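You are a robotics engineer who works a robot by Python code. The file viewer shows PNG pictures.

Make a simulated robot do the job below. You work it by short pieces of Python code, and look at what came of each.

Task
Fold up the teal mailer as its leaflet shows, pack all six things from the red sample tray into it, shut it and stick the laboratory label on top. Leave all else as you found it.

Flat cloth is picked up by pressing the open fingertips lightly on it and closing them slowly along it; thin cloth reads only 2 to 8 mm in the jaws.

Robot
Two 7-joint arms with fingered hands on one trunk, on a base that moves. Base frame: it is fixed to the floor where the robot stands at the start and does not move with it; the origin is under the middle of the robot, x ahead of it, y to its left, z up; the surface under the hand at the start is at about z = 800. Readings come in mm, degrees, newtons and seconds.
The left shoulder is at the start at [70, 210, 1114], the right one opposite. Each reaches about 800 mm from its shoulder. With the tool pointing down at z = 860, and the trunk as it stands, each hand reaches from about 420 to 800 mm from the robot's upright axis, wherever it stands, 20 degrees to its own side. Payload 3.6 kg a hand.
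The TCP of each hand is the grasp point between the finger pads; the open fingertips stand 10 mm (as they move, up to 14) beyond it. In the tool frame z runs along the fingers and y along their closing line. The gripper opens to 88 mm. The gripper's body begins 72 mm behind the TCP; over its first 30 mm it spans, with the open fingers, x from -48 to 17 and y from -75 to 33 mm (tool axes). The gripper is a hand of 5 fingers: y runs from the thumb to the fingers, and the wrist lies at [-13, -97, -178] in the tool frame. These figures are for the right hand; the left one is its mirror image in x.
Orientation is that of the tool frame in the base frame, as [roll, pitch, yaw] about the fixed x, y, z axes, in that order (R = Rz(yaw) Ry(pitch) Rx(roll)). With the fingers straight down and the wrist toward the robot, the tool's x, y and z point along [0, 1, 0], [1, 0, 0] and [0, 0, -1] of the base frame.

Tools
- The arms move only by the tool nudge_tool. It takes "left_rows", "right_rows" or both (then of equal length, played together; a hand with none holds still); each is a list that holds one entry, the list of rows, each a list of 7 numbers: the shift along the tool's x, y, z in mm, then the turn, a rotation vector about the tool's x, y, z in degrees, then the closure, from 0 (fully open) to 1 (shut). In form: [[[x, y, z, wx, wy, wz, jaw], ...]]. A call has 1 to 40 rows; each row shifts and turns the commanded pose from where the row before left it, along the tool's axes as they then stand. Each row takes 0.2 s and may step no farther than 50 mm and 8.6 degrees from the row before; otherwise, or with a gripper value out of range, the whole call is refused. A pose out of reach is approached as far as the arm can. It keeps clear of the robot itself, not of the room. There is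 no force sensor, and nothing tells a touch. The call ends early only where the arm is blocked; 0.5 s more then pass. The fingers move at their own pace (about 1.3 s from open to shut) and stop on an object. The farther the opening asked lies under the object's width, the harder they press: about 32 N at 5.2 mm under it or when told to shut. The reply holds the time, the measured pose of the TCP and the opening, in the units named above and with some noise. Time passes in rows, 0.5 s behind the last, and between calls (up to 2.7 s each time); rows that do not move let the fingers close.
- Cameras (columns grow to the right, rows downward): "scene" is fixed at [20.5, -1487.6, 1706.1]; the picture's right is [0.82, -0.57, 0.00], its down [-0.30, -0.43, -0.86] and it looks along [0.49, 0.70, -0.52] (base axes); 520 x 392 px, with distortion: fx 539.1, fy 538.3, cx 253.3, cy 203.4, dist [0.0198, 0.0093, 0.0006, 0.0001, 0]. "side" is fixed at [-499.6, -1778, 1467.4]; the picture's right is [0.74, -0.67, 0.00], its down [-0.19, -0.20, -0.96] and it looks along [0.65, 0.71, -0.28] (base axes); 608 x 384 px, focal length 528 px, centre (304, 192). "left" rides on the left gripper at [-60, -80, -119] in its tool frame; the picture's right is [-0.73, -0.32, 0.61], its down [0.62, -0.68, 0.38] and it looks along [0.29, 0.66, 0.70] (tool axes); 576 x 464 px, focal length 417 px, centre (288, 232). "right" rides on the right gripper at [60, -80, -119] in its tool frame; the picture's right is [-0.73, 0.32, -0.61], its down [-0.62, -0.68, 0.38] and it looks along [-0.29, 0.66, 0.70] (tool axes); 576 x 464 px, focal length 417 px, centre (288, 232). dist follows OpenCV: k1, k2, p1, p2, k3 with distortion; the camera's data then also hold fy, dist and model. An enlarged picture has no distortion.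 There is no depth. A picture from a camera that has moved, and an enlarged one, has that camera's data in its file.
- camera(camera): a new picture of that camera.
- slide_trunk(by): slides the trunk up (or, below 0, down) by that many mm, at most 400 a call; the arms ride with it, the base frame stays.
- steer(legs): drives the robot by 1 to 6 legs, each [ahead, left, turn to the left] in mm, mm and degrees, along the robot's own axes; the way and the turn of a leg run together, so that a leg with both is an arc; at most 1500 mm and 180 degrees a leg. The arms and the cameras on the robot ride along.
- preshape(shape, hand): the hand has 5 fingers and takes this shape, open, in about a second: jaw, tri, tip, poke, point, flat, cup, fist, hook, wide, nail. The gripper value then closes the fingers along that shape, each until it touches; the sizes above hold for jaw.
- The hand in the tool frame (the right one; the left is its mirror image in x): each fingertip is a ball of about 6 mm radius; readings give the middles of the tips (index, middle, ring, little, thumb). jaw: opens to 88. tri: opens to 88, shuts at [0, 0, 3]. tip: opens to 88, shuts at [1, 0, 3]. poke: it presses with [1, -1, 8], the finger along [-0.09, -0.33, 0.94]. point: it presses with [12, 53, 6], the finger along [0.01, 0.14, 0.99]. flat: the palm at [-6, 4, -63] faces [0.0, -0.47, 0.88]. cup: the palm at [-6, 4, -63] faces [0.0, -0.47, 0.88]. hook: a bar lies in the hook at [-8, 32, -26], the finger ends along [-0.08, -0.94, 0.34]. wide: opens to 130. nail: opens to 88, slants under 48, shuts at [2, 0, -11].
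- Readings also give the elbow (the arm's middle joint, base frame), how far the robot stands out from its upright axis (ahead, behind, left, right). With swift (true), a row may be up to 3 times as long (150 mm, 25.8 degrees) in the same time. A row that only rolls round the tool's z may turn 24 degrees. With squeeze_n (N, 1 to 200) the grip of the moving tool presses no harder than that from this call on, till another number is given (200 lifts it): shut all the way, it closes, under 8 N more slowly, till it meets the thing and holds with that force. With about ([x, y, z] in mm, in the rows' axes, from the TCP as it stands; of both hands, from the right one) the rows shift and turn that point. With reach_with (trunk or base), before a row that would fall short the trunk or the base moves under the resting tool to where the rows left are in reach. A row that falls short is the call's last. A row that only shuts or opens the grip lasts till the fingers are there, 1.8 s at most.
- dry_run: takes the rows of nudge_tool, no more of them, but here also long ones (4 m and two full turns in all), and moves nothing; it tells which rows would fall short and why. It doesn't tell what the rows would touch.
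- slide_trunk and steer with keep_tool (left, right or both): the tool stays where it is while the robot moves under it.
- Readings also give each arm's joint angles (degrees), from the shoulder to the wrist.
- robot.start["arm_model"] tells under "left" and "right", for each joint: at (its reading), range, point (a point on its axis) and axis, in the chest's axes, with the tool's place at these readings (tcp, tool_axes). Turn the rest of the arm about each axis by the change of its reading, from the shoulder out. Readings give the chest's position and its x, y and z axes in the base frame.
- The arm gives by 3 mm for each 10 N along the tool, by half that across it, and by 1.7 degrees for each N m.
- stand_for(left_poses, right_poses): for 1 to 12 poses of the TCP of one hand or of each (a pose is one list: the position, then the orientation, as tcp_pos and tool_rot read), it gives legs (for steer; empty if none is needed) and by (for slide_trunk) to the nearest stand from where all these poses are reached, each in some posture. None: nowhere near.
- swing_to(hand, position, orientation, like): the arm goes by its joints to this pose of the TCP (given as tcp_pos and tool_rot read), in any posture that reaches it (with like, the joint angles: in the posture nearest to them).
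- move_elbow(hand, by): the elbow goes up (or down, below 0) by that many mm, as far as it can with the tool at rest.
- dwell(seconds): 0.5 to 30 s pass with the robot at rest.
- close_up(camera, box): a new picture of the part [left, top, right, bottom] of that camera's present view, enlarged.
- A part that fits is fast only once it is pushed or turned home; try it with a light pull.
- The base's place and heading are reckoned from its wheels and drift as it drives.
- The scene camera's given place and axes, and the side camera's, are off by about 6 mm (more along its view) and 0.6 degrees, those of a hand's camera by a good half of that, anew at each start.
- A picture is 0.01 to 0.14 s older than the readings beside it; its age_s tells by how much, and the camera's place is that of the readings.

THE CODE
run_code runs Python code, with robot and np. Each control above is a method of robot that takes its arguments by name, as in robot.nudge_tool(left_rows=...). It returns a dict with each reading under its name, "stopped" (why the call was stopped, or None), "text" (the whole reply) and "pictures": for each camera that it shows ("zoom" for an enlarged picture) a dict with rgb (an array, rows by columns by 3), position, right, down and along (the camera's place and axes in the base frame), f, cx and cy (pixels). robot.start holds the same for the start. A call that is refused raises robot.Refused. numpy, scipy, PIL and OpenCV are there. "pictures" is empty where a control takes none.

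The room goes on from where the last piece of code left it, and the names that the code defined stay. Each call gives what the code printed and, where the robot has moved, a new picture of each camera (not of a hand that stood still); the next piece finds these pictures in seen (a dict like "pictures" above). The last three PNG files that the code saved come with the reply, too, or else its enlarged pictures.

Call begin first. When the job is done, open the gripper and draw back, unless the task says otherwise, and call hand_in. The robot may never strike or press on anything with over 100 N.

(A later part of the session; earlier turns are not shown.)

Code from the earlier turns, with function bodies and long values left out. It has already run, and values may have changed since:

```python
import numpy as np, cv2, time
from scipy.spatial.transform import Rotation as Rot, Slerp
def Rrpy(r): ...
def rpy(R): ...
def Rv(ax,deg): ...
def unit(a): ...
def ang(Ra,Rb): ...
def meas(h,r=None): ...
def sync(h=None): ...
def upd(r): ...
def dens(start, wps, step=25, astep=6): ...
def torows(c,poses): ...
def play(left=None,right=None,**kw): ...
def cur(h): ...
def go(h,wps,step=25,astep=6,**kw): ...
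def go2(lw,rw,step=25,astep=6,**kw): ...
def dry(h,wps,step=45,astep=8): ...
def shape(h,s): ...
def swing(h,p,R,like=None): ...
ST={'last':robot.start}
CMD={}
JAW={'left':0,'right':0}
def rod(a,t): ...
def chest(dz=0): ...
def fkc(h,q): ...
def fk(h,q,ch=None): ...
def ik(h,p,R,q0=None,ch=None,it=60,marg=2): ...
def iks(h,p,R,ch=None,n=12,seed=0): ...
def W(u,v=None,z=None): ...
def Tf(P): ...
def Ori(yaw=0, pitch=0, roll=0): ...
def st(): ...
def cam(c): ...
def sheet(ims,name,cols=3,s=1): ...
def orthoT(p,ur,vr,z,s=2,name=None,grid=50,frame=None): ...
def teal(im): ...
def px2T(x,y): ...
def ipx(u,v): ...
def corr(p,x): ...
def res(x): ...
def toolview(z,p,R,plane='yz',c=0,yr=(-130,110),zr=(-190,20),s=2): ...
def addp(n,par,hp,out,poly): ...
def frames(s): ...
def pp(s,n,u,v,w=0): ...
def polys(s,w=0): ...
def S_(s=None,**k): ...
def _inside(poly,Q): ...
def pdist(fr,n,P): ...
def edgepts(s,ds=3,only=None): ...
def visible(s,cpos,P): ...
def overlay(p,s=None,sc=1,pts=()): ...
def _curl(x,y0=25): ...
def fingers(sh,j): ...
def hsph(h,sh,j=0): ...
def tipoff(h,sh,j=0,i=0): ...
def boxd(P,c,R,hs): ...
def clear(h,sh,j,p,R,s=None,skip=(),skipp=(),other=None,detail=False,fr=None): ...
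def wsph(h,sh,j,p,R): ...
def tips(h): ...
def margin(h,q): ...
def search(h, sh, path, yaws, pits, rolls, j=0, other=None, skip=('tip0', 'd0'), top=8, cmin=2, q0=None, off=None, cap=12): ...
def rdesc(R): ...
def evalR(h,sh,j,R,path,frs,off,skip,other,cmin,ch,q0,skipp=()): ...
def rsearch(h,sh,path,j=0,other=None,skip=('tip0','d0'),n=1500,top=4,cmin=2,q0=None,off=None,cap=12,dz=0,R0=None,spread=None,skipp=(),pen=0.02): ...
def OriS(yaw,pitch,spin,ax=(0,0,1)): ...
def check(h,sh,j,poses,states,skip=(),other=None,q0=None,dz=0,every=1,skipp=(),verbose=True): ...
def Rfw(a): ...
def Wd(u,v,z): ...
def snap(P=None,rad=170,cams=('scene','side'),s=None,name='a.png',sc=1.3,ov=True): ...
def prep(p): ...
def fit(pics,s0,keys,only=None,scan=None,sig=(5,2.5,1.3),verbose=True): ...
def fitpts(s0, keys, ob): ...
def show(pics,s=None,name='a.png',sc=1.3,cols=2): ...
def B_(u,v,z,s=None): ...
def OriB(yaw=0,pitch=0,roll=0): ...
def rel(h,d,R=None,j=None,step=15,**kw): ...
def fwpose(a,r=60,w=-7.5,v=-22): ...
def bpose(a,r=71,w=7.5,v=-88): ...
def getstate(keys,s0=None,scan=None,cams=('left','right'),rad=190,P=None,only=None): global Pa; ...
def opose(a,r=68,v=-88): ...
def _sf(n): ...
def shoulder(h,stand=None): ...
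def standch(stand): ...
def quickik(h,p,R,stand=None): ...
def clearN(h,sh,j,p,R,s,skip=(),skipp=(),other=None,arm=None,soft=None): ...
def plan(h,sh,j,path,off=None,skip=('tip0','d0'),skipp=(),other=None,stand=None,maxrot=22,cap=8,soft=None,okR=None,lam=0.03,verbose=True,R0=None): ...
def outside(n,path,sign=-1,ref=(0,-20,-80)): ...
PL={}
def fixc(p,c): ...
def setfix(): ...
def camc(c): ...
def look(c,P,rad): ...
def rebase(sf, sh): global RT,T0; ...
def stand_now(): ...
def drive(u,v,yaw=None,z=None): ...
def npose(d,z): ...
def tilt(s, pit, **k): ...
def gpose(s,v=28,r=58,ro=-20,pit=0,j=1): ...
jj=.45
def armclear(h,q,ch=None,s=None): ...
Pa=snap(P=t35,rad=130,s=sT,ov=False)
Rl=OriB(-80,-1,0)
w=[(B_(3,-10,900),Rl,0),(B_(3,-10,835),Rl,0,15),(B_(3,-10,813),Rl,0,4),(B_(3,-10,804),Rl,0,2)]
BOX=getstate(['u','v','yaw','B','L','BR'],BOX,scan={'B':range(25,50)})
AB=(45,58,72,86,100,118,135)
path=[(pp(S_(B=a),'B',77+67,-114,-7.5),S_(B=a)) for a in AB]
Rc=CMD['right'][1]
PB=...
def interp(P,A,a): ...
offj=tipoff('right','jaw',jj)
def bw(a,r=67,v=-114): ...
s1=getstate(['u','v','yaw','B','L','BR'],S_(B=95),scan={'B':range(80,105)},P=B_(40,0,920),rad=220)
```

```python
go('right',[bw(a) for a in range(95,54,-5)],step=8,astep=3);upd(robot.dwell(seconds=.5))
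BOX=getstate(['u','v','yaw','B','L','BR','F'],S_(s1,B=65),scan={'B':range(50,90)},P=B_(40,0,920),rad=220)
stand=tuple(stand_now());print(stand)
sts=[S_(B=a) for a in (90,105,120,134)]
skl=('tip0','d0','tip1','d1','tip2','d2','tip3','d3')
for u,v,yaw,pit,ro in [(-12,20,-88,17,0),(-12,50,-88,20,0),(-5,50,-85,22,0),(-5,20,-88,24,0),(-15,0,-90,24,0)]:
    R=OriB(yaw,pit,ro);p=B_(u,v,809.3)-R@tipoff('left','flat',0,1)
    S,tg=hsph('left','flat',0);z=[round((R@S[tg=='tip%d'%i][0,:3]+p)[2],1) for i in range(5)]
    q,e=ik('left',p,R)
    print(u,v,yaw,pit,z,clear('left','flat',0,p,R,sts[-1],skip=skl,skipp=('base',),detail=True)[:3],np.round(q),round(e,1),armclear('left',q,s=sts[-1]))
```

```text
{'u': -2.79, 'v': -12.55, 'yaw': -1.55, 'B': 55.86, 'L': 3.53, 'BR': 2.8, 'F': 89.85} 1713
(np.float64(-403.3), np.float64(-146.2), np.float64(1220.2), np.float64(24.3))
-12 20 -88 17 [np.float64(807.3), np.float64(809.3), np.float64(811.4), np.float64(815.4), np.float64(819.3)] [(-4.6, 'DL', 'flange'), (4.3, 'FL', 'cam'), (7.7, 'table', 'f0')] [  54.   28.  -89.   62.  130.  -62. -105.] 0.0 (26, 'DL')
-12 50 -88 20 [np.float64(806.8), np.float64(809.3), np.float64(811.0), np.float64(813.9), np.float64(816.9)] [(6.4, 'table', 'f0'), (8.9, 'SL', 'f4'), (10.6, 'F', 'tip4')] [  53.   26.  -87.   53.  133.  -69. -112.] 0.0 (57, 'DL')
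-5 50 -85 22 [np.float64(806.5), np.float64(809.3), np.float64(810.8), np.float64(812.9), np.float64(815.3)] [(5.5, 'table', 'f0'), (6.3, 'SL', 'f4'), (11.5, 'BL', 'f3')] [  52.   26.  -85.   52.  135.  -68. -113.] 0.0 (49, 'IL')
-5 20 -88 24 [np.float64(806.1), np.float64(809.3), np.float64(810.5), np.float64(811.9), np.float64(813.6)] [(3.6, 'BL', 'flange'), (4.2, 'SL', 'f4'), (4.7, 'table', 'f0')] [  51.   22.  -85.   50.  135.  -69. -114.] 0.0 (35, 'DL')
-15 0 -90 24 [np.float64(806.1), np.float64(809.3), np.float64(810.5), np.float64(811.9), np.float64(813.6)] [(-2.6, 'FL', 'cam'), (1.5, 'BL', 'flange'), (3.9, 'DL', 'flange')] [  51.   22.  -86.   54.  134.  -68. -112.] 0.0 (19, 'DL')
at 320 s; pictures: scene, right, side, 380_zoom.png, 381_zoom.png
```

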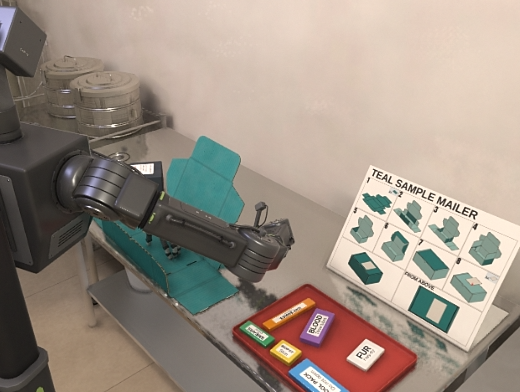

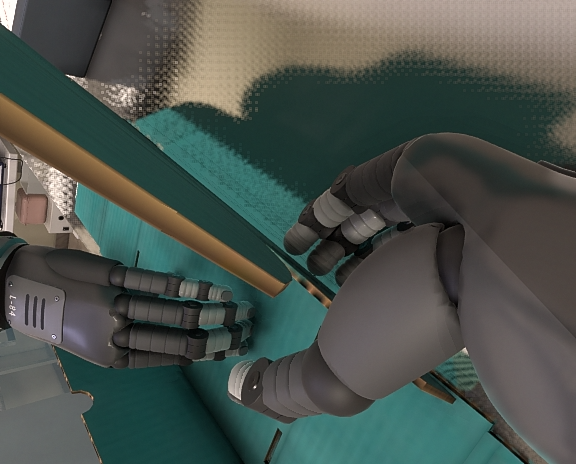

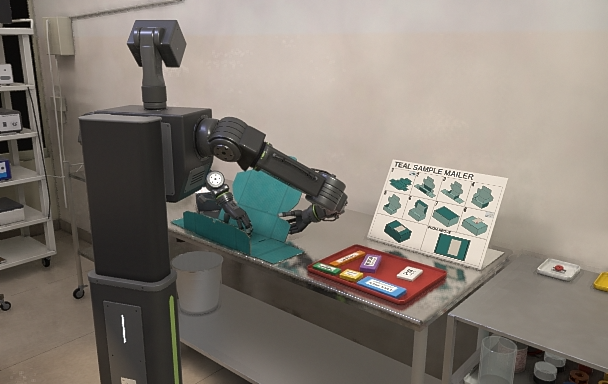

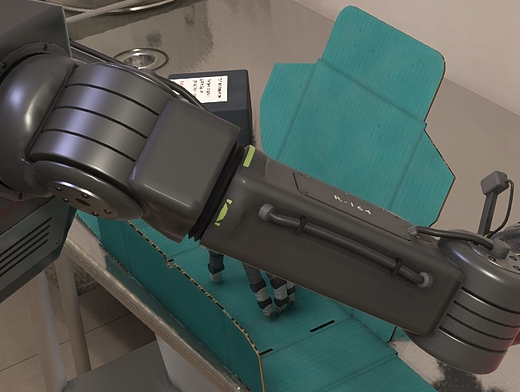

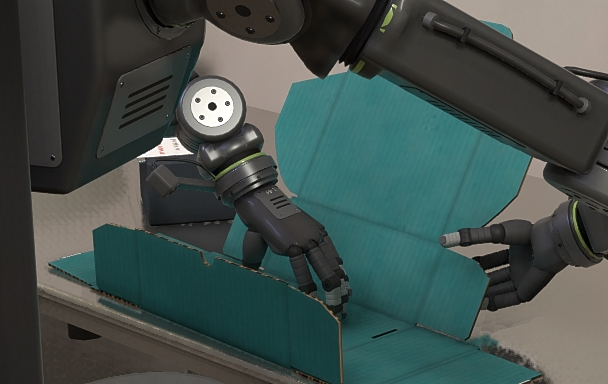

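```python
rel('left',(0,0,15));go('left',[(B_(-5,90,915),OriB(-85,5,0),0)]);shape('left','flat')
fo=np.array(ST['last']['left_fingertips']);print(fo.tolist())
Rf=OriB(-87,19,-6);print(((fo@Rf.T)[:,2]).round(1))
def fh(z,u=-8,v=40): return (B_(u,v,z)-Rf@fo[1],Rf,0)
print(clear('left','flat',0,*fh(809.3)[:2],sts[-1],skip=skl,skipp=('base',),detail=True))
ps=dens(cur('left'),[fh(880),fh(815)]);print(check('left','flat',0,ps,[BOX]*len(ps),verbose=False),dry('left',[fh(880),fh(805)]))
```

```text
[[-9.1, 78.1, -16.7], [9.4, 83.3, -12.1], [26.7, 78.8, -16.5], [44.9, 62.6, -28.0], [-40.3, 43.1, -36.9]]
[41.9 37.4 38.2 41.9 52.9]
[(2.9, 'BL', 'palm'), (4.5, 'B', 'f3'), (8.4, 'DL', 'palm'), (10.6, 'L', 'palm')]
((10.8, 'base', 'tip0', 6), 13, 0.0, [74, 35, -96, 87, 124, -57, -77], [57, 26, -91, 57, 135, -68, -104]) every row is in reach
left fingertips at the last pose, as now bent (base frame): [[471.0, -241.0, 811.0], [490.0, -245.0, 806.0], [507.0, -236.0, 807.0], [522.0, -214.0, 810.0], [436.0, -206.0, 821.0]]
at 324 s; pictures: scene, left, side
```

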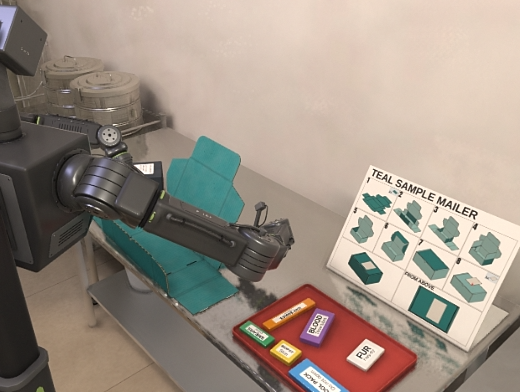

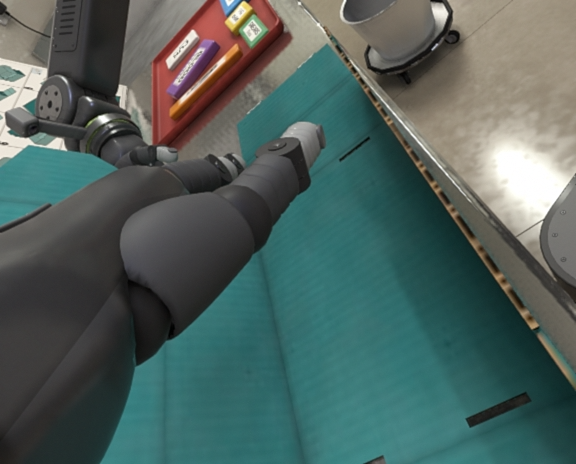

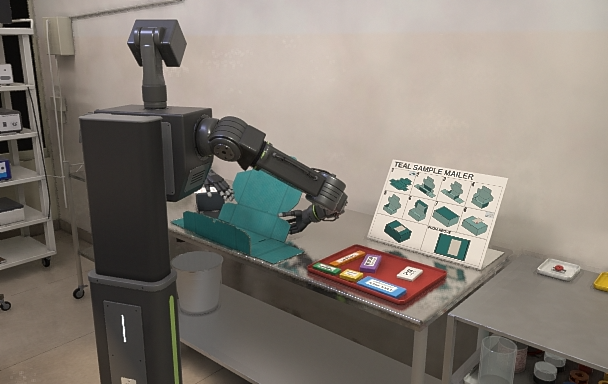

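```python
upd(robot.dwell(seconds=.6));fo=np.array(ST['last']['left_fingertips'])
Rf=OriB(-87,19,0);print(((fo@Rf.T)[:,2]).round(1))
def fh(z,u=-12,v=42): return (B_(u,v,z)-Rf@fo[1],Rf,0)
go('left',[fh(880),fh(820)+(15,)])
for z in (812,807,803,799):
    go('left',[fh(z)+(3,)]);print(z,(meas('left')[0]-CMD['left'][0]).round(1),round(ang(meas('left')[1],Rf),1),tips('left')[:,2].round(1))
print(clear('left','flat',0,*meas('left'),sts[-1],skip=skl+('f0','f1','f2','f3'),skipp=('base',),detail=True))
```

```text
[41.7 45.2 45.9 48.6 53.4]
812 [-2.4 -0.3  0. ] 0.5 [808.7 812.1 812.7 815.2 820.5]
807 [-3.2  0.4  1.8] 0.5 [808.  809.2 809.7 812.2 817.4]
803 [-2.1  0.1  1.5] 0.7 [809.7 808.3 806.9 808.3 813.1]
799 [-0.9 -1.3  4.7] 1.3 [807.6 806.9 807.  808.2 812.7]
[(4.1, 'SL', 'f4'), (5.1, 'table', 'tip4'), (9.9, 'F', 'tip4'), (10.5, 'FL', 'f4')]
at 331 s; pictures: scene, left, side
```

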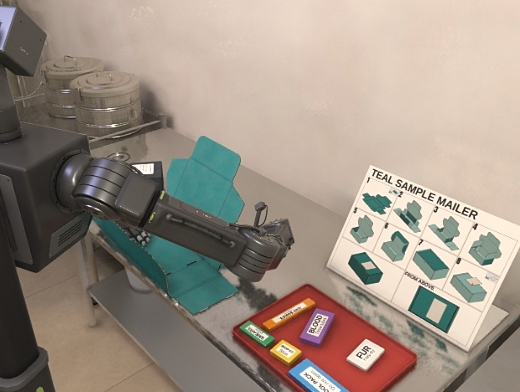

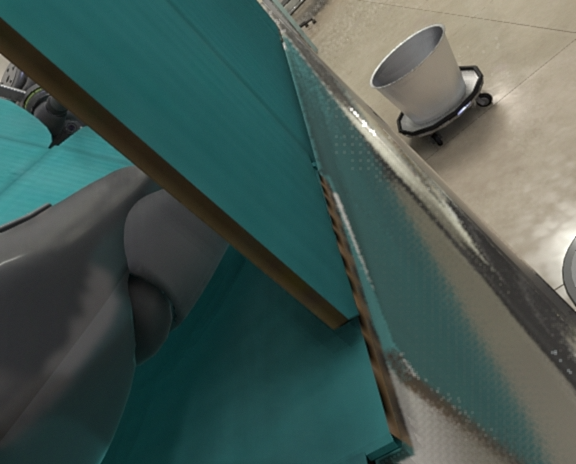

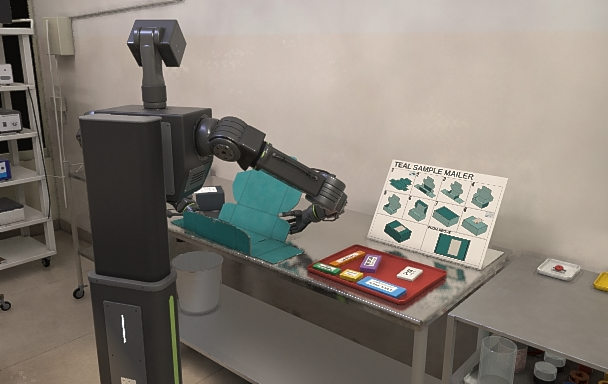

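```python
go('right',[bw(a) for a in range(60,131,5)],step=8,astep=3);st()
s1=getstate(['u','v','yaw','B','L','BR'],S_(B=130,L=0),scan={'B':range(115,140)},P=B_(0,0,900),rad=220);show(Pa,s1,sc=1)
```

```text
left flat T [-26.2 108.8 759.7] dev [-1.8 -0.7  5.9] 1.8 gap 80.7 q [53, 28, -88, 56, 135, -66, -113]
right jaw T [  23.3 -152.2  873.3] dev [-0.7  0.1  2.9] 0.4 gap 48.9 q [40, 60, -62, 102, 100, -62, 19]
{'u': -1.04, 'v': -14.63, 'yaw': -2.17, 'B': 133.24, 'L': -0.54, 'BR': -0.55} 1424
at 337 s; pictures: scene, right, left, side, a.png
```

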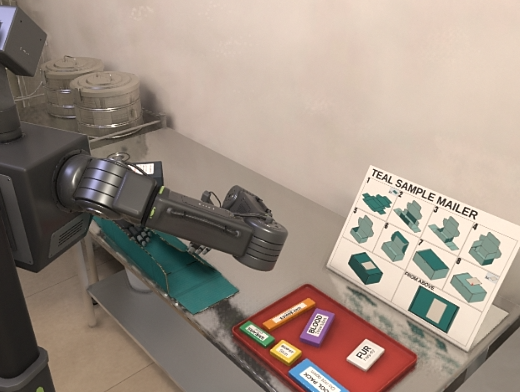

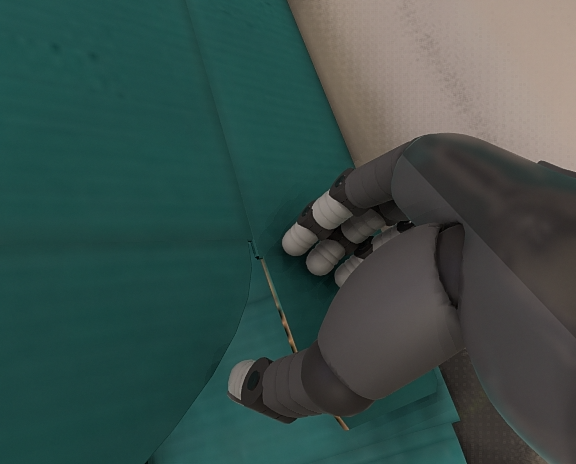

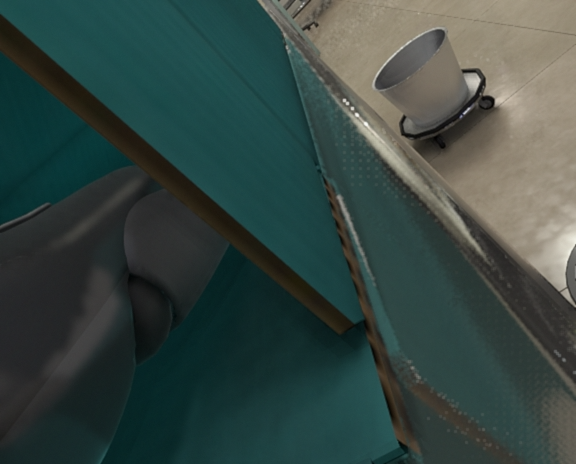

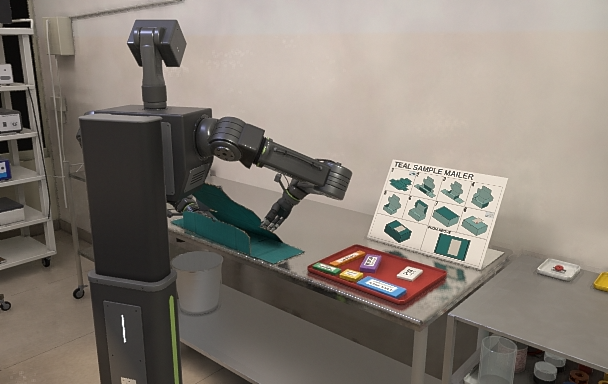

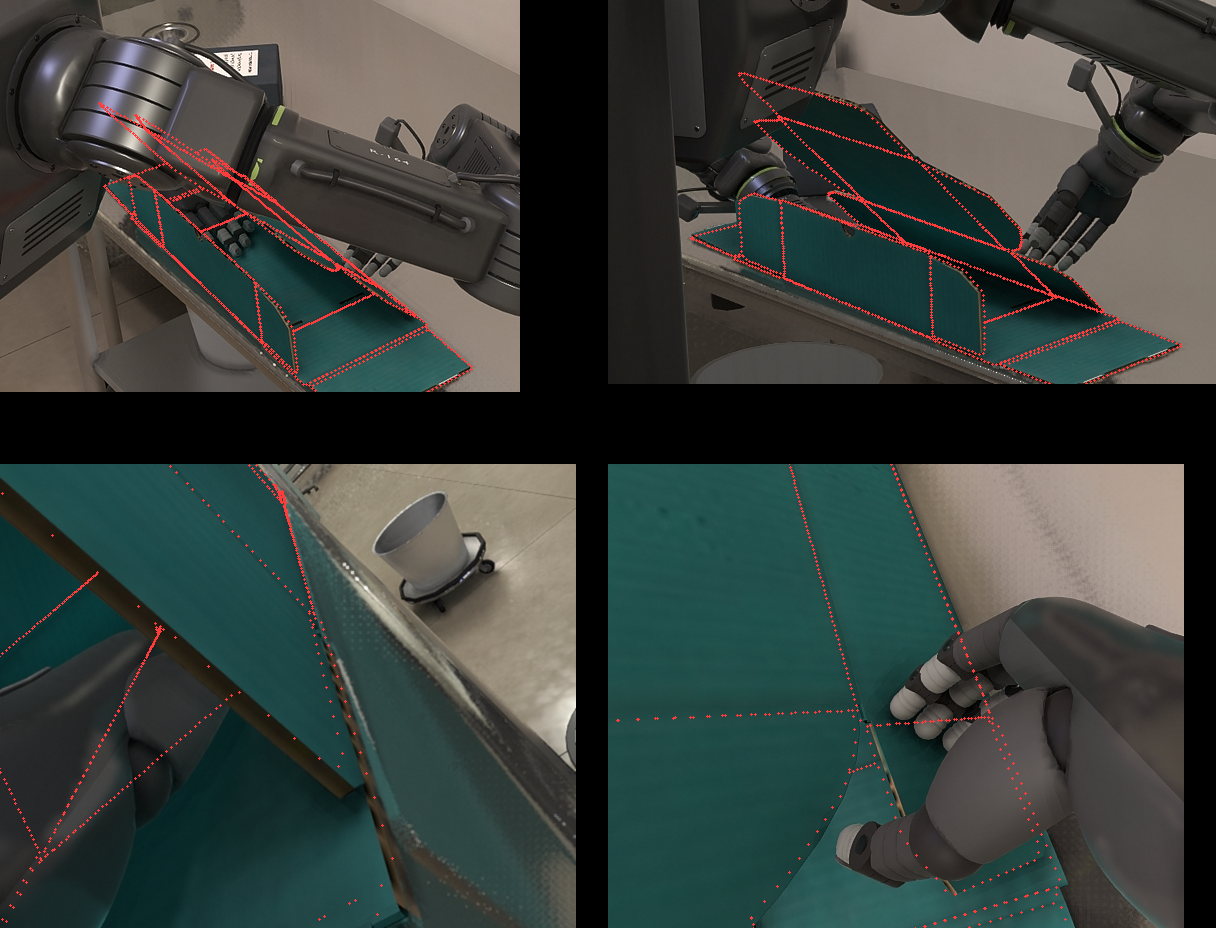

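```python
go('right',[bw(a) for a in range(125,69,-5)],step=8,astep=3);upd(robot.dwell(seconds=.5))
BOX=getstate(['u','v','yaw','B','L','BR','F'],S_(s1,B=88),scan={'B':range(68,110)},P=B_(40,0,920),rad=220,cams=('right',));show(Pa[:2],sc=1)
```

```text
{'u': -1.94, 'v': -14.2, 'yaw': -2.26, 'B': 88.4, 'L': 3.33, 'BR': 1.43, 'F': 86.96} 1470
at 343 s; pictures: scene, right, left, side, a.png
```

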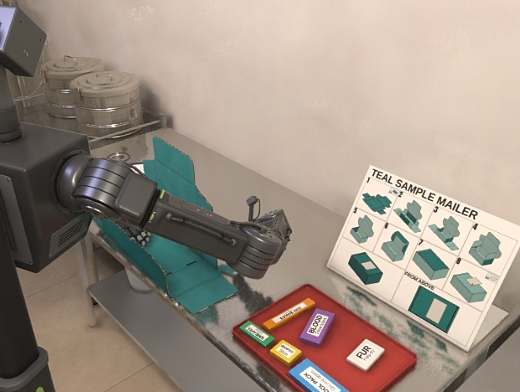

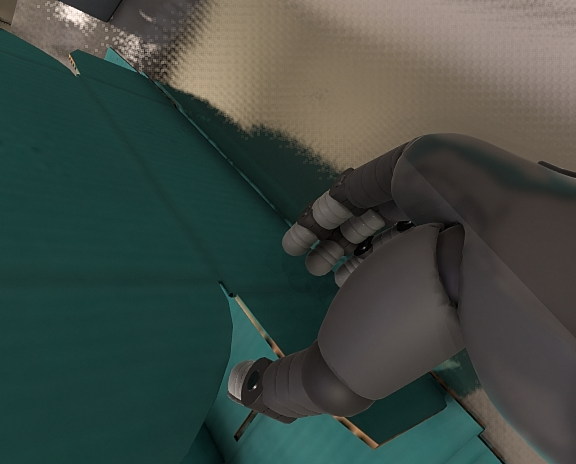

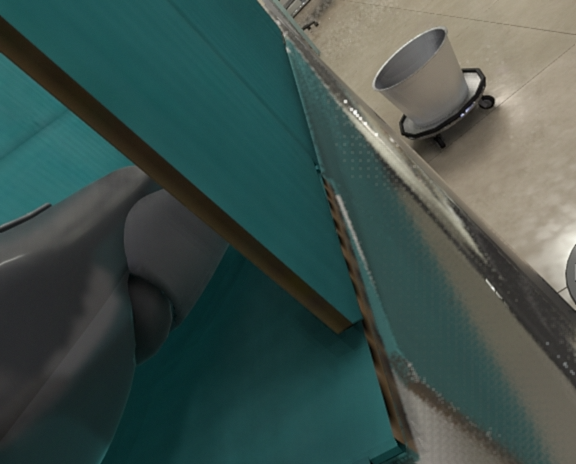

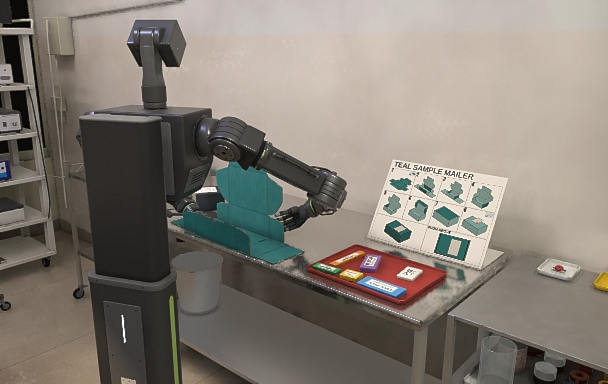

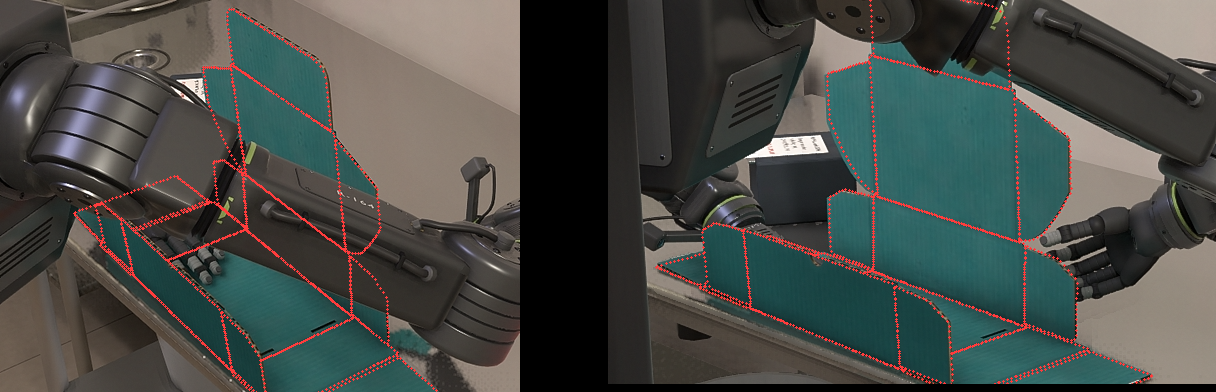

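```python
go('right',[bw(a) for a in list(range(80,131,5))+[133]],step=8,astep=3)
go('right',[bw(a) for a in range(125,74,-5)],step=8,astep=3);upd(robot.dwell(seconds=.5))
BOX=getstate(['u','v','yaw','B','L','BR','F'],S_(B=91),scan={'B':range(75,110)},P=B_(40,0,920),rad=220,cams=('right',))
BOX['BR']=0
oth=wsph('left','flat',0,*meas('left'))
AE=(0,25,50,75,100,130)
for sh,j in (('jaw',jj),('point',0),('poke',0)):
    path=[(pp(S_(BR=a),'BR',77+52,-114.5-56,-7.5),S_(BR=a)) for a in AE]
    PL[sh]=plan('right',sh,j,path,skip=('tip0','d0'),maxrot=22,other=oth)
```

```text
{'u': -2.12, 'v': -13.96, 'yaw': -2.25, 'B': 99.21, 'L': 2.68, 'BR': 1.89, 'F': 87.46} 1469
right jaw 0.45 clear [5, 7, 8, 8, 8, 5] reach [62, 56, 50, 43, 39, 39] rot [3, 5, 4, 5, 7]
     z[-0.28, 0.69, -0.67] y[0.87, 0.48, 0.12] -> z[-0.18, 0.74, -0.64] y[0.95, 0.31, 0.09] -> z[-0.04, 0.78, -0.63] y[0.99, 0.11, 0.08]
right point 0 clear [6, 8, 8, 8, 8, 7] reach [20, 25, 30, 35, 40, 44] rot [2, 2, 1, 1, 2]
     z[-0.66, 0.74, 0.13] y[0.46, 0.53, -0.72] -> z[-0.6, 0.78, 0.14] y[0.5, 0.51, -0.69] -> z[-0.56, 0.82, 0.14] y[0.54, 0.49, -0.69]
right poke 0 clear [6, 8, 8, 8, 8, 6] reach [44, 50, 56, 62, 62, 63] rot [3, 3, 2, 2, 2]
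     z[-0.39, 0.91, -0.11] y[0.2, -0.03, -0.98] -> z[-0.29, 0.96, -0.08] y[0.19, -0.02, -0.98] -> z[-0.22, 0.97, -0.08] y[0.18, -0.04, -0.98]
at 354 s; pictures: scene, right, left, side, 412_zoom.png, 413_zoom.png
```

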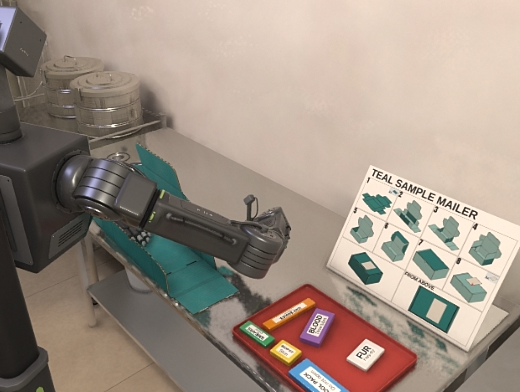

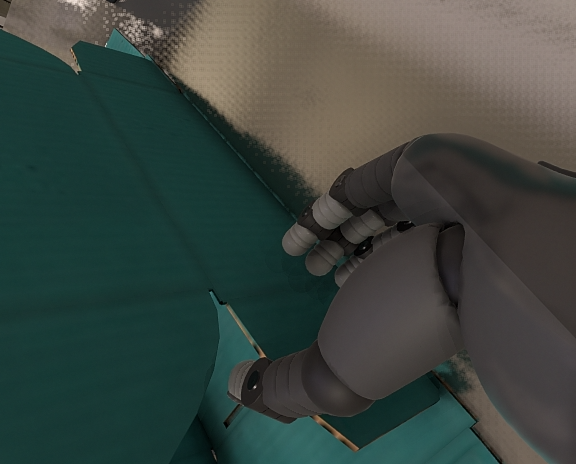

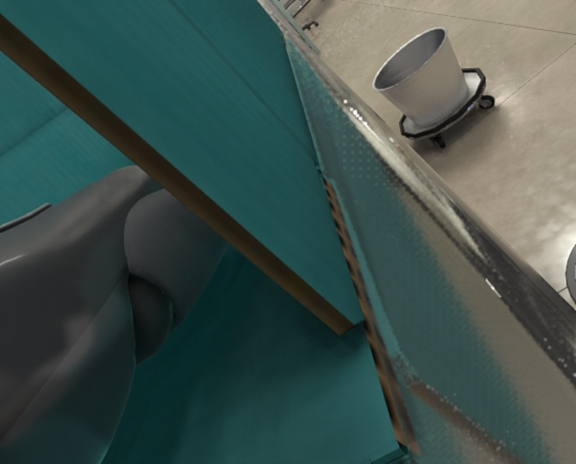

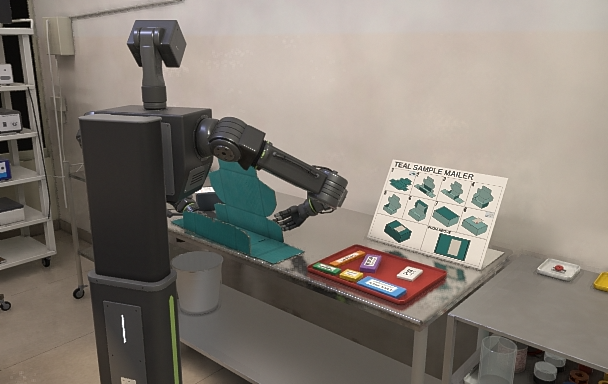

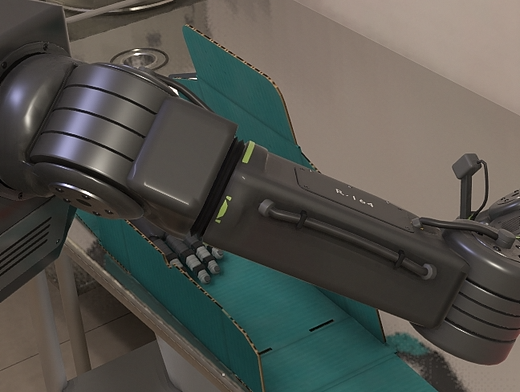

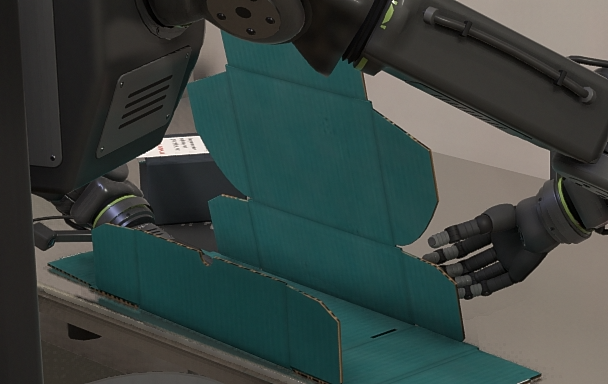

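```python
def loc(s,n,P):
    R,t=frames(s)[n];return ((P-t)@R).round(1)
print(loc(BOX,'B',tips('right')))
R=CMD['right'][1];tho=np.array(ST['last']['right_fingertips'][4])
for a in (99,90,84):
  for (uu,vv) in ((140,-135),(146,-128),(185,-135),(150,-150)):
    p=pp(S_(B=a),'B',uu,vv,7.8)-R@tho
    print(a,uu,vv,clear('right','jaw',jj,p,R,S_(B=a),skip=('tip4',),detail=True)[:2])
```

```text
[[ 136.3 -111.8  -31.5]
 [ 126.1 -120.2  -27.4]
 [ 114.6 -131.1  -26.6]
 [ 105.7 -143.   -32.5]
 [ 174.3 -153.8   -8.6]]
99 140 -135 [(-8.0, 'BR', 'd4'), (-5.9, 'table', 'tip3')]
99 146 -128 [(-8.0, 'BR', 'd4'), (0.0, 'table', 'tip3')]
99 185 -135 [(-7.6, 'DR', 'd4'), (3.0, 'B', 'tip2')]
99 150 -150 [(-8.0, 'BR', 'd4'), (4.0, 'table', 'tip3')]
90 140 -135 [(-7.7, 'BR', 'd4'), (-3.9, 'table', 'tip3')]
90 146 -128 [(-7.7, 'BR', 'd4'), (2.1, 'table', 'tip3')]
90 185 -135 [(-7.8, 'DR', 'd4'), (11.5, 'B', 'tip1')]
90 150 -150 [(-7.7, 'BR', 'd4'), (6.1, 'table', 'tip3')]
84 140 -135 [(-7.4, 'BR', 'd4'), (-3.4, 'table', 'tip3')]
84 146 -128 [(-7.4, 'BR', 'd4'), (2.5, 'table', 'tip3')]
84 185 -135 [(-8.1, 'DR', 'd4'), (16.0, 'B', 'tip1')]
84 150 -150 [(-7.4, 'BR', 'd4'), (6.5, 'table', 'tip3')]
at 354 s; pictures: none, as the robot has not moved
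```

```python
def other_of(h):
    o='left' if h=='right' else 'right';return wsph(o,ST['last'][o+'_shape'],JAW[o],*meas(o))
def safe(h,w,s=None,cmin=1,skip=(),step=20,astep=5,run=True,skipp=(),ignore0=True):
    s=s or BOX;sh=ST['last'][h+'_shape'];ps=dens(cur(h),w,step,astep);fine=dens(cur(h),[x[:3] for x in w],8,4)
    oth=other_of(h);fr=frames(s)
    d=[clear(h,sh,round(x[2],1),x[0],x[1],s,skip=skip,other=oth,detail=True,fr=fr,skipp=skipp)[0] for x in fine]
    i=int(np.argmin([x[0] for x in d]));t=dry(h,[x for x in w]).split('\n')[0]
    q=None;ac=(1e9,'')
    for x in fine[::4]+fine[-1:]:
        q,e=ik(h,x[0],x[1],q)
        if e<3: ac=min(ac,armclear(h,q,s=s))
    ok=d[i][0]>=cmin and 'every row' in t and ac[0]>0
    print('safe',h,d[i],'%d/%d'%(i,len(d)),'arm',ac,'' if 'every row' in t else t[:260])
    if not ok: raise RuntimeError('not safe')
    if run: return play(**{h:ps})
def back(pose,d,up=0): return (pose[0]-pose[1][:,2]*d+[0,0,up],pose[1],pose[2])
path=[(pp(S_(B=a),'L',205,-70,7.5),S_(B=a)) for a in (99,85)]
Rp=OriB(50,35,0)
pz=[(t-Rp@offj,Rp,jj) for t,_ in path]
print([clear('right','jaw',jj,p[0],p[1],s,skip=('tip0',),detail=True)[:2] for p,(_,s) in zip(pz,path)])
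c0=cur('right')
w=[(c0[0]+Wd(25,-85,10),c0[1],jj),(W(40,-270,940),OriB(70,25,0),jj),(pz[0][0]+Wd(-45,-90,0),Rp,jj),(pz[0][0]+Wd(-25,0,0),Rp,jj)]
safe('right',w,run=False)
```

```text
[[(-11.6, 'DR', 'palm'), (-7.3, 'L', 'f1')], [(-8.5, 'L', 'f2'), (-7.5, 'DR', 'f3')]]
safe right (-3.6, 'L', 'tip3') 60/61 arm (104, 'tray') right hand would fall short: row 3 (row 3: joint 3 at its end (1 is at the shoulder); short by 59.0 mm and 13.0 degrees; another posture of the arm reaches the last pose; with reach_with the robot looks for a place from which the rows are in reach)
Traceback (most recent call last):
  File "code70", line 24, in <module>
    safe('right',w,run=False)
    ~~~~^^^^^^^^^^^^^^^^^^^^^
  File "code70", line 15, in safe
    if not ok: raise RuntimeError('not safe')
               ^^^^^^^^^^^^^^^^^^^^^^^^^^^^^^
RuntimeError: not safe
at 354 s; pictures: scene, side
```

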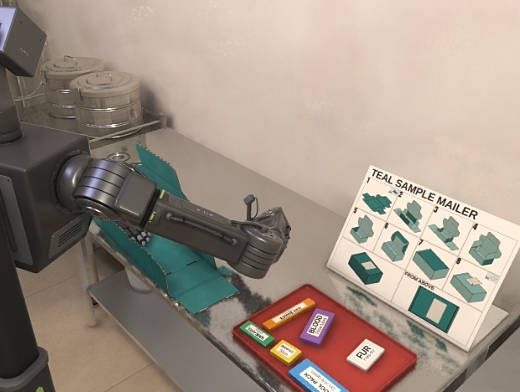

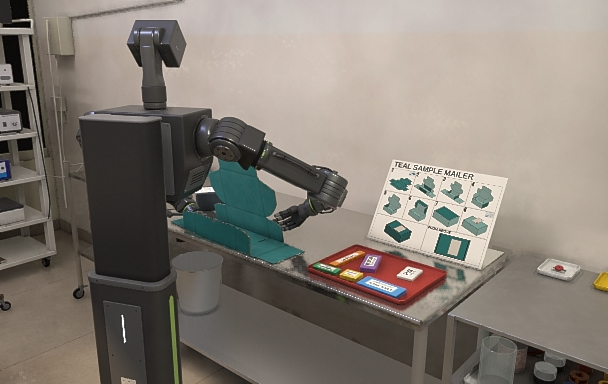

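```python
path=[(pp(S_(B=a),'DR',240,-160,7.8),S_(B=a)) for a in (99,85)]
PT=plan('right','jaw',jj,path,off=tipoff('right','jaw',jj,4),skip=('tip4','d4'),other=oth,R0=PL['jaw'][0][1])
R=PT[0][1]
pre=(PT[0][0]+Wd(-14,0,0),R,jj)
w=[(c0[0]+Wd(20,-80,10),c0[1],jj),(pre[0]+Wd(0,-70,0),R,jj),pre]
safe('right',w)
go('right',[PT[0],PT[1]],step=5);upd(robot.dwell(seconds=.5))
s1=getstate(['B','L','DR'],S_(B=87),scan={'B':range(78,100)},P=B_(40,0,920),rad=220,cams=('right',))
go('right',[(CMD['right'][0]+Wd(-14,0,0),R,jj)],step=5)
BOX=getstate(['u','v','yaw','B','L','DR'],s1,scan={'B':range(78,100)},P=B_(40,0,920),rad=220,cams=('right',));show(Pa[:2],sc=1)
```

```text
right jaw 0.45 clear [8, 8] reach [22, 30] rot [0]
     z[0.53, 0.74, -0.41] y[0.68, -0.1, 0.72] -> z[0.53, 0.74, -0.41] y[0.68, -0.1, 0.72] -> z[0.53, 0.74, -0.41] y[0.68, -0.1, 0.72]
safe right (10.7, 'DR', 'tip4') 43/46 arm (104, 'tray') 
{'B': 87.8, 'L': 0.41, 'DR': 0.01} 917
{'u': -2.47, 'v': -13.74, 'yaw': -2.16, 'B': 87.88, 'L': 0.06, 'DR': 0.01} 916
at 367 s; pictures: scene, right, left, side, a.png
```

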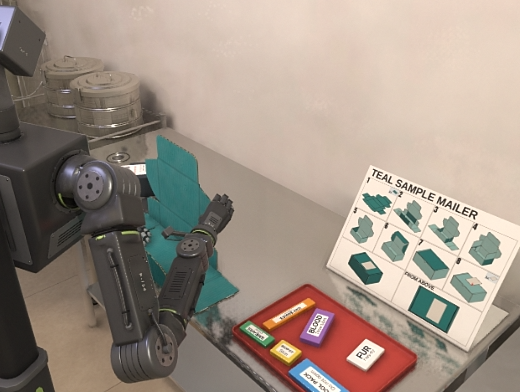

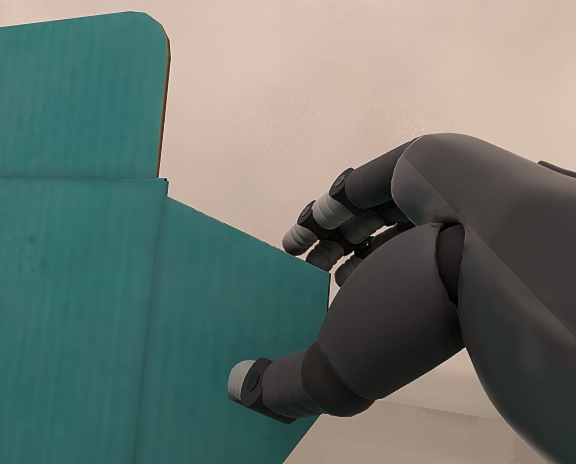

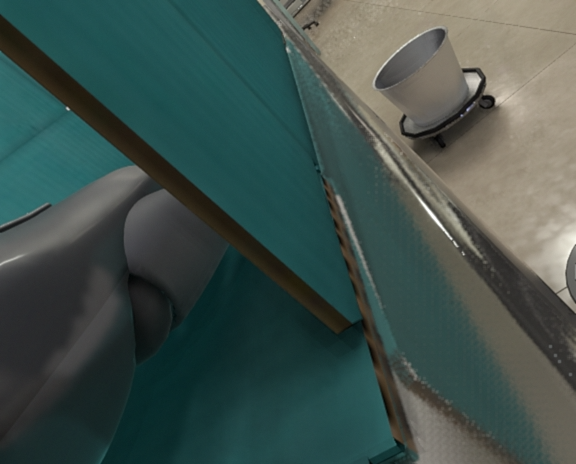

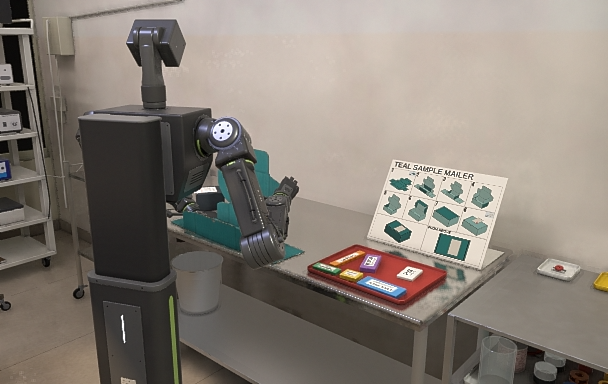

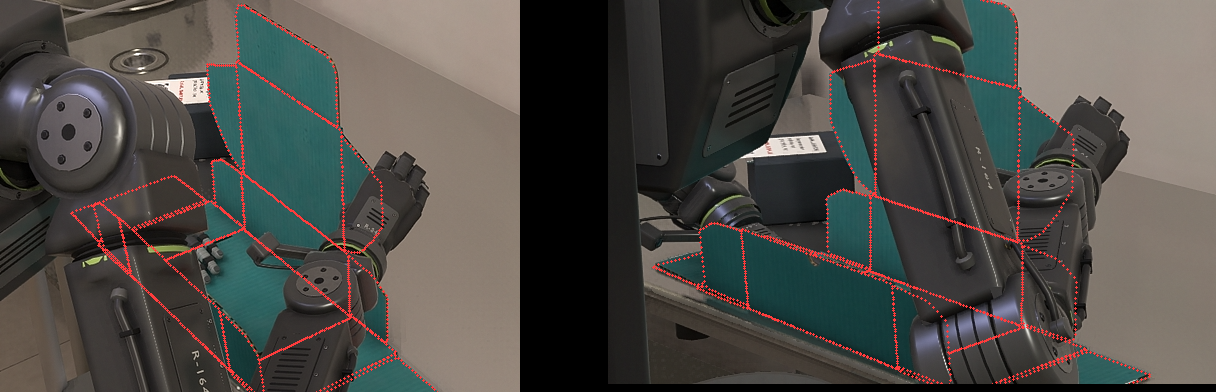

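```python
BOX.update(L=0,DR=0,BR=0,BL=0)
AE=(0,25,50,75,100,130)
def earpath(n,AE,r=58,hh=48,s=None):
    su=1 if n[0]=='B' else -1;sv=1 if n[1]=='L' else -1
    return [(pp(S_(s,**{n:a}),n,su*(77+hh),sv*(114.5+r),-7.5),S_(s,**{n:a})) for a in AE]
def arc(P,A,path_f,aa,off,j):
    out=[]
    for a in aa:
        R=interp(P,A,np.clip(a,A[0],A[-1]));out.append((path_f(a)-R@off,R,j))
    return out
PE=plan('right','jaw',jj,earpath('BR',AE,hh=55),skip=('tip0','d0','tip1','d1'),maxrot=22,other=oth)
f=lambda a:earpath('BR',[a],hh=55)[0][0]
pre=arc(PE,AE,f,[-12],offj,jj)[0]
c0=cur('right')
w=[(c0[0]+Wd(-10,-80,0),c0[1],jj),(pre[0]+Wd(0,-80,30),pre[1],jj),pre]
safe('right',w);print(Tf(ST['last']['right_elbow']).round())
print(dry('right',arc(PE,AE,f,range(0,131,26),offj,jj)))
```

```text
right jaw 0.45 clear [5, 8, 8, 8, 8, 6] reach [61, 57, 48, 41, 37, 36] rot [4, 3, 3, 4, 4]
     z[-0.39, 0.77, -0.5] y[0.92, 0.35, -0.17] -> z[-0.23, 0.83, -0.51] y[0.97, 0.19, -0.13] -> z[-0.12, 0.85, -0.52] y[0.99, 0.06, -0.14]
safe right (7.7, 'DR', 'f0') 0/38 arm (85, 'tray') 
[-142. -568. 1086.]
every row is in reach
right fingertips at the last pose, as now bent (base frame): [[540.0, -364.0, 859.0], [540.0, -371.0, 847.0], [542.0, -382.0, 837.0], [545.0, -397.0, 831.0], [481.0, -379.0, 864.0]]
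at 372 s; pictures: scene, right, side
```

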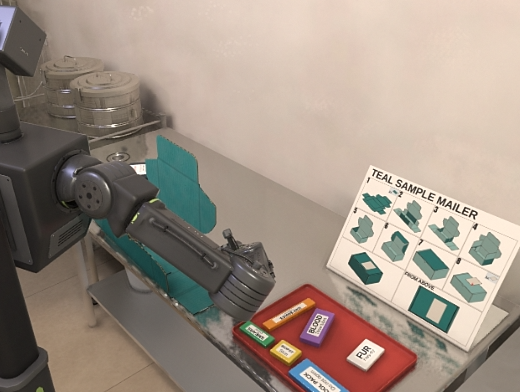

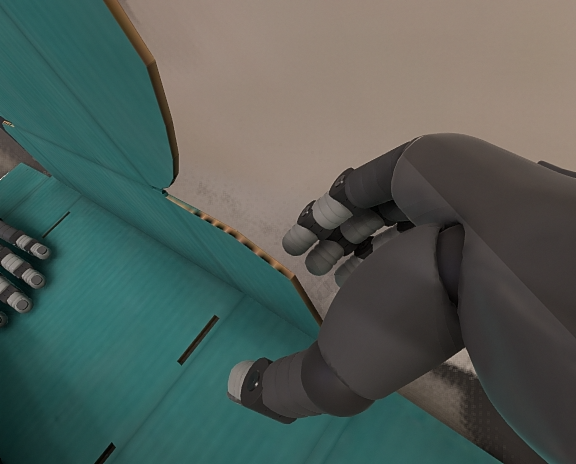

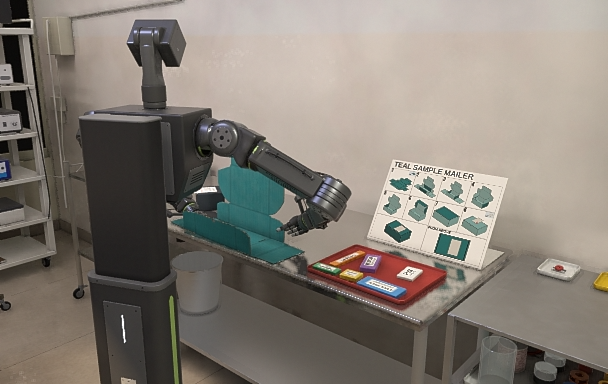

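```python
go('right',arc(PE,AE,f,range(0,131,10),offj,jj),step=7)
s1=getstate(['u','v','yaw','B','BR'],S_(BR=128),scan={'BR':range(105,140)},cams=('right',));p1=Pa[2]
go('right',arc(PE,AE,f,range(120,59,-10),offj,jj),step=8);upd(robot.dwell(seconds=.5))
BOX=getstate(['u','v','yaw','B','BR'],S_(s1,BR=88),scan={'BR':range(60,110)},cams=('right',))
sheet([overlay(p1,s1),overlay(Pa[2]),overlay(Pa[1])],'a.png',3)
```

```text
{'u': -14.09, 'v': 7.22, 'yaw': -15.61, 'B': 112.01, 'BR': 112.28} 866
{'u': -20.31, 'v': 0.33, 'yaw': -18.25, 'B': 104.59, 'BR': 86.03} 1074
at 382 s; pictures: scene, right, left, side, a.png
```

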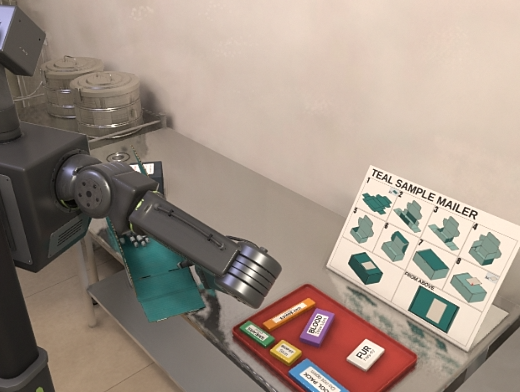

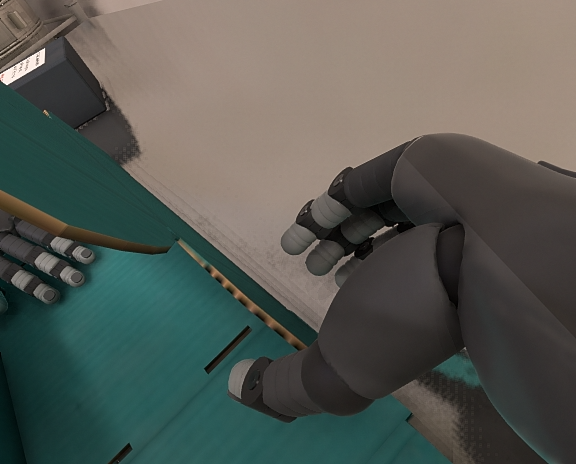

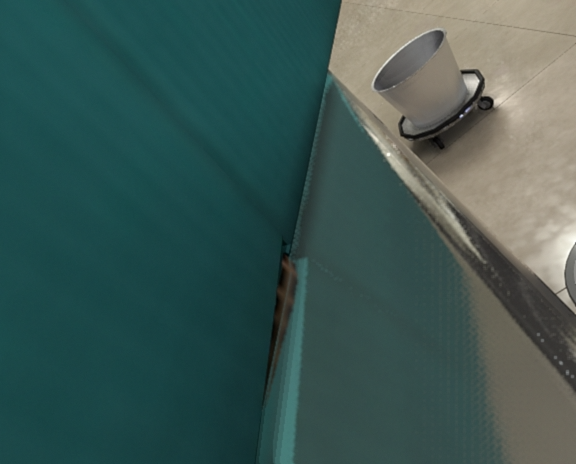

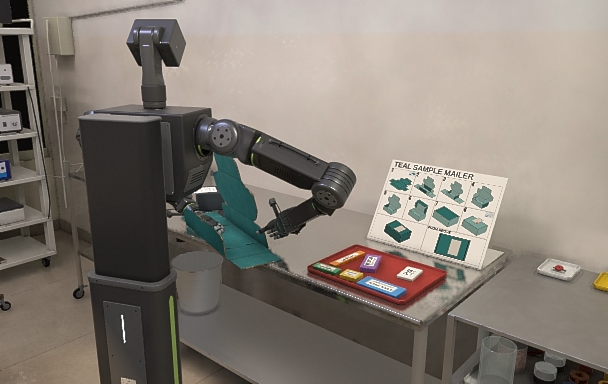

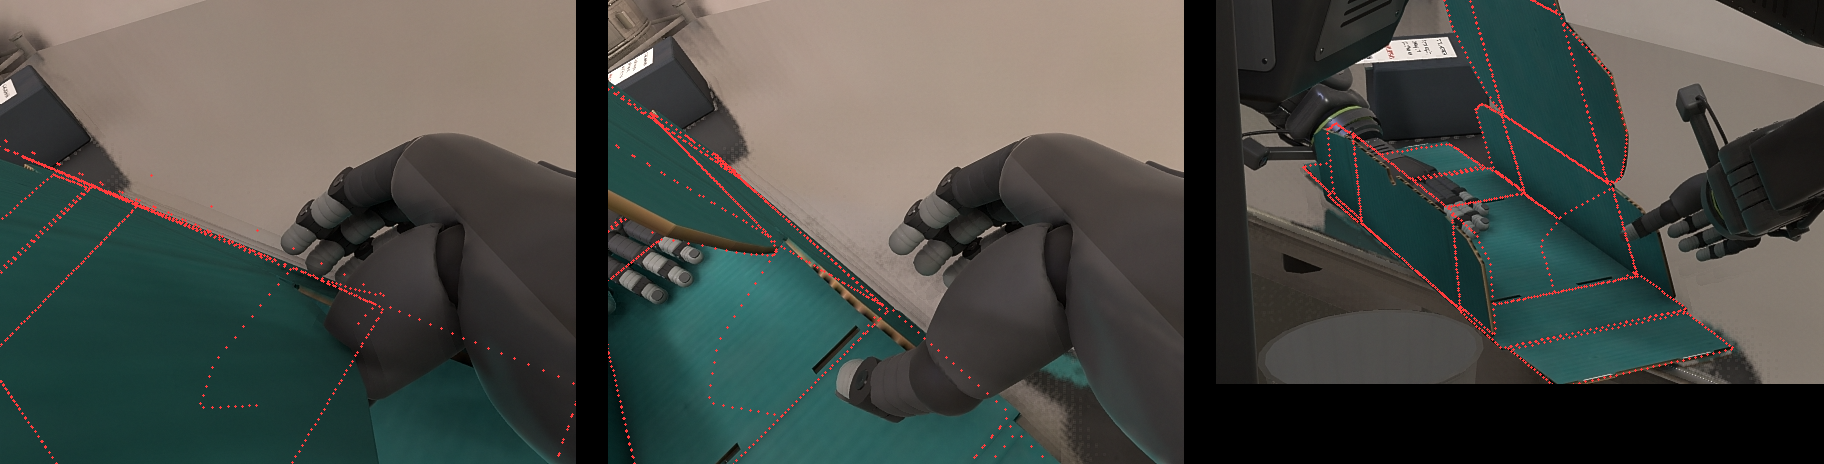

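```python
BOX=fit(Pa,S_(BR=0),['u','v','yaw','B','BR','F','FL','FR','L'],scan={'BR':range(-10,40,2),'F':range(75,110)})
c0=cur('right')
safe('right',[(c0[0]+Wd(5,-85,15),c0[1],jj),(c0[0]+Wd(20,-140,70),c0[1],jj)],cmin=-1)
BOX=getstate(['u','v','yaw','B','BR','BL','F','FL','FR','L'],BOX,cams=('right',));show(Pa,sc=1,cols=3)
print(clear('left','flat',0,*meas('left'),skipp=('base',),detail=True));st()
```

```text
{'u': -20.06, 'v': 0.15, 'yaw': -18.1, 'B': 103.77, 'BR': 0.06, 'F': 80.66, 'FL': -5.5, 'FR': -0.75, 'L': 1.81} 1331
safe right (1.6, 'BR', 'tip4') 1/21 arm (90, 'tray') 
{'u': -21.59, 'v': -1.16, 'yaw': -18.0, 'B': 104.88, 'BR': 0.99, 'BL': -1.16, 'F': 81.22, 'FL': -5.0, 'FR': -1.69, 'L': -1.25} 1504
[(-3.9, 'FL', 'f4'), (-3.5, 'table', 'tip0'), (-2.3, 'F', 'f4'), (5.9, 'SL', 'f4')]
left flat T [-27.6 109.4 758.9] dev [-3.2 -0.1  5.1] 1.8 gap 80.4 q [53, 27, -88, 55, 135, -67, -113]
right jaw T [  16.1 -316.   931.6] dev [-1.3  0.5  2.4] 0.2 gap 48.0 q [-58, 48, 38, 121, 116, -41, 3]
at 385 s; pictures: scene, right, side, a.png
```

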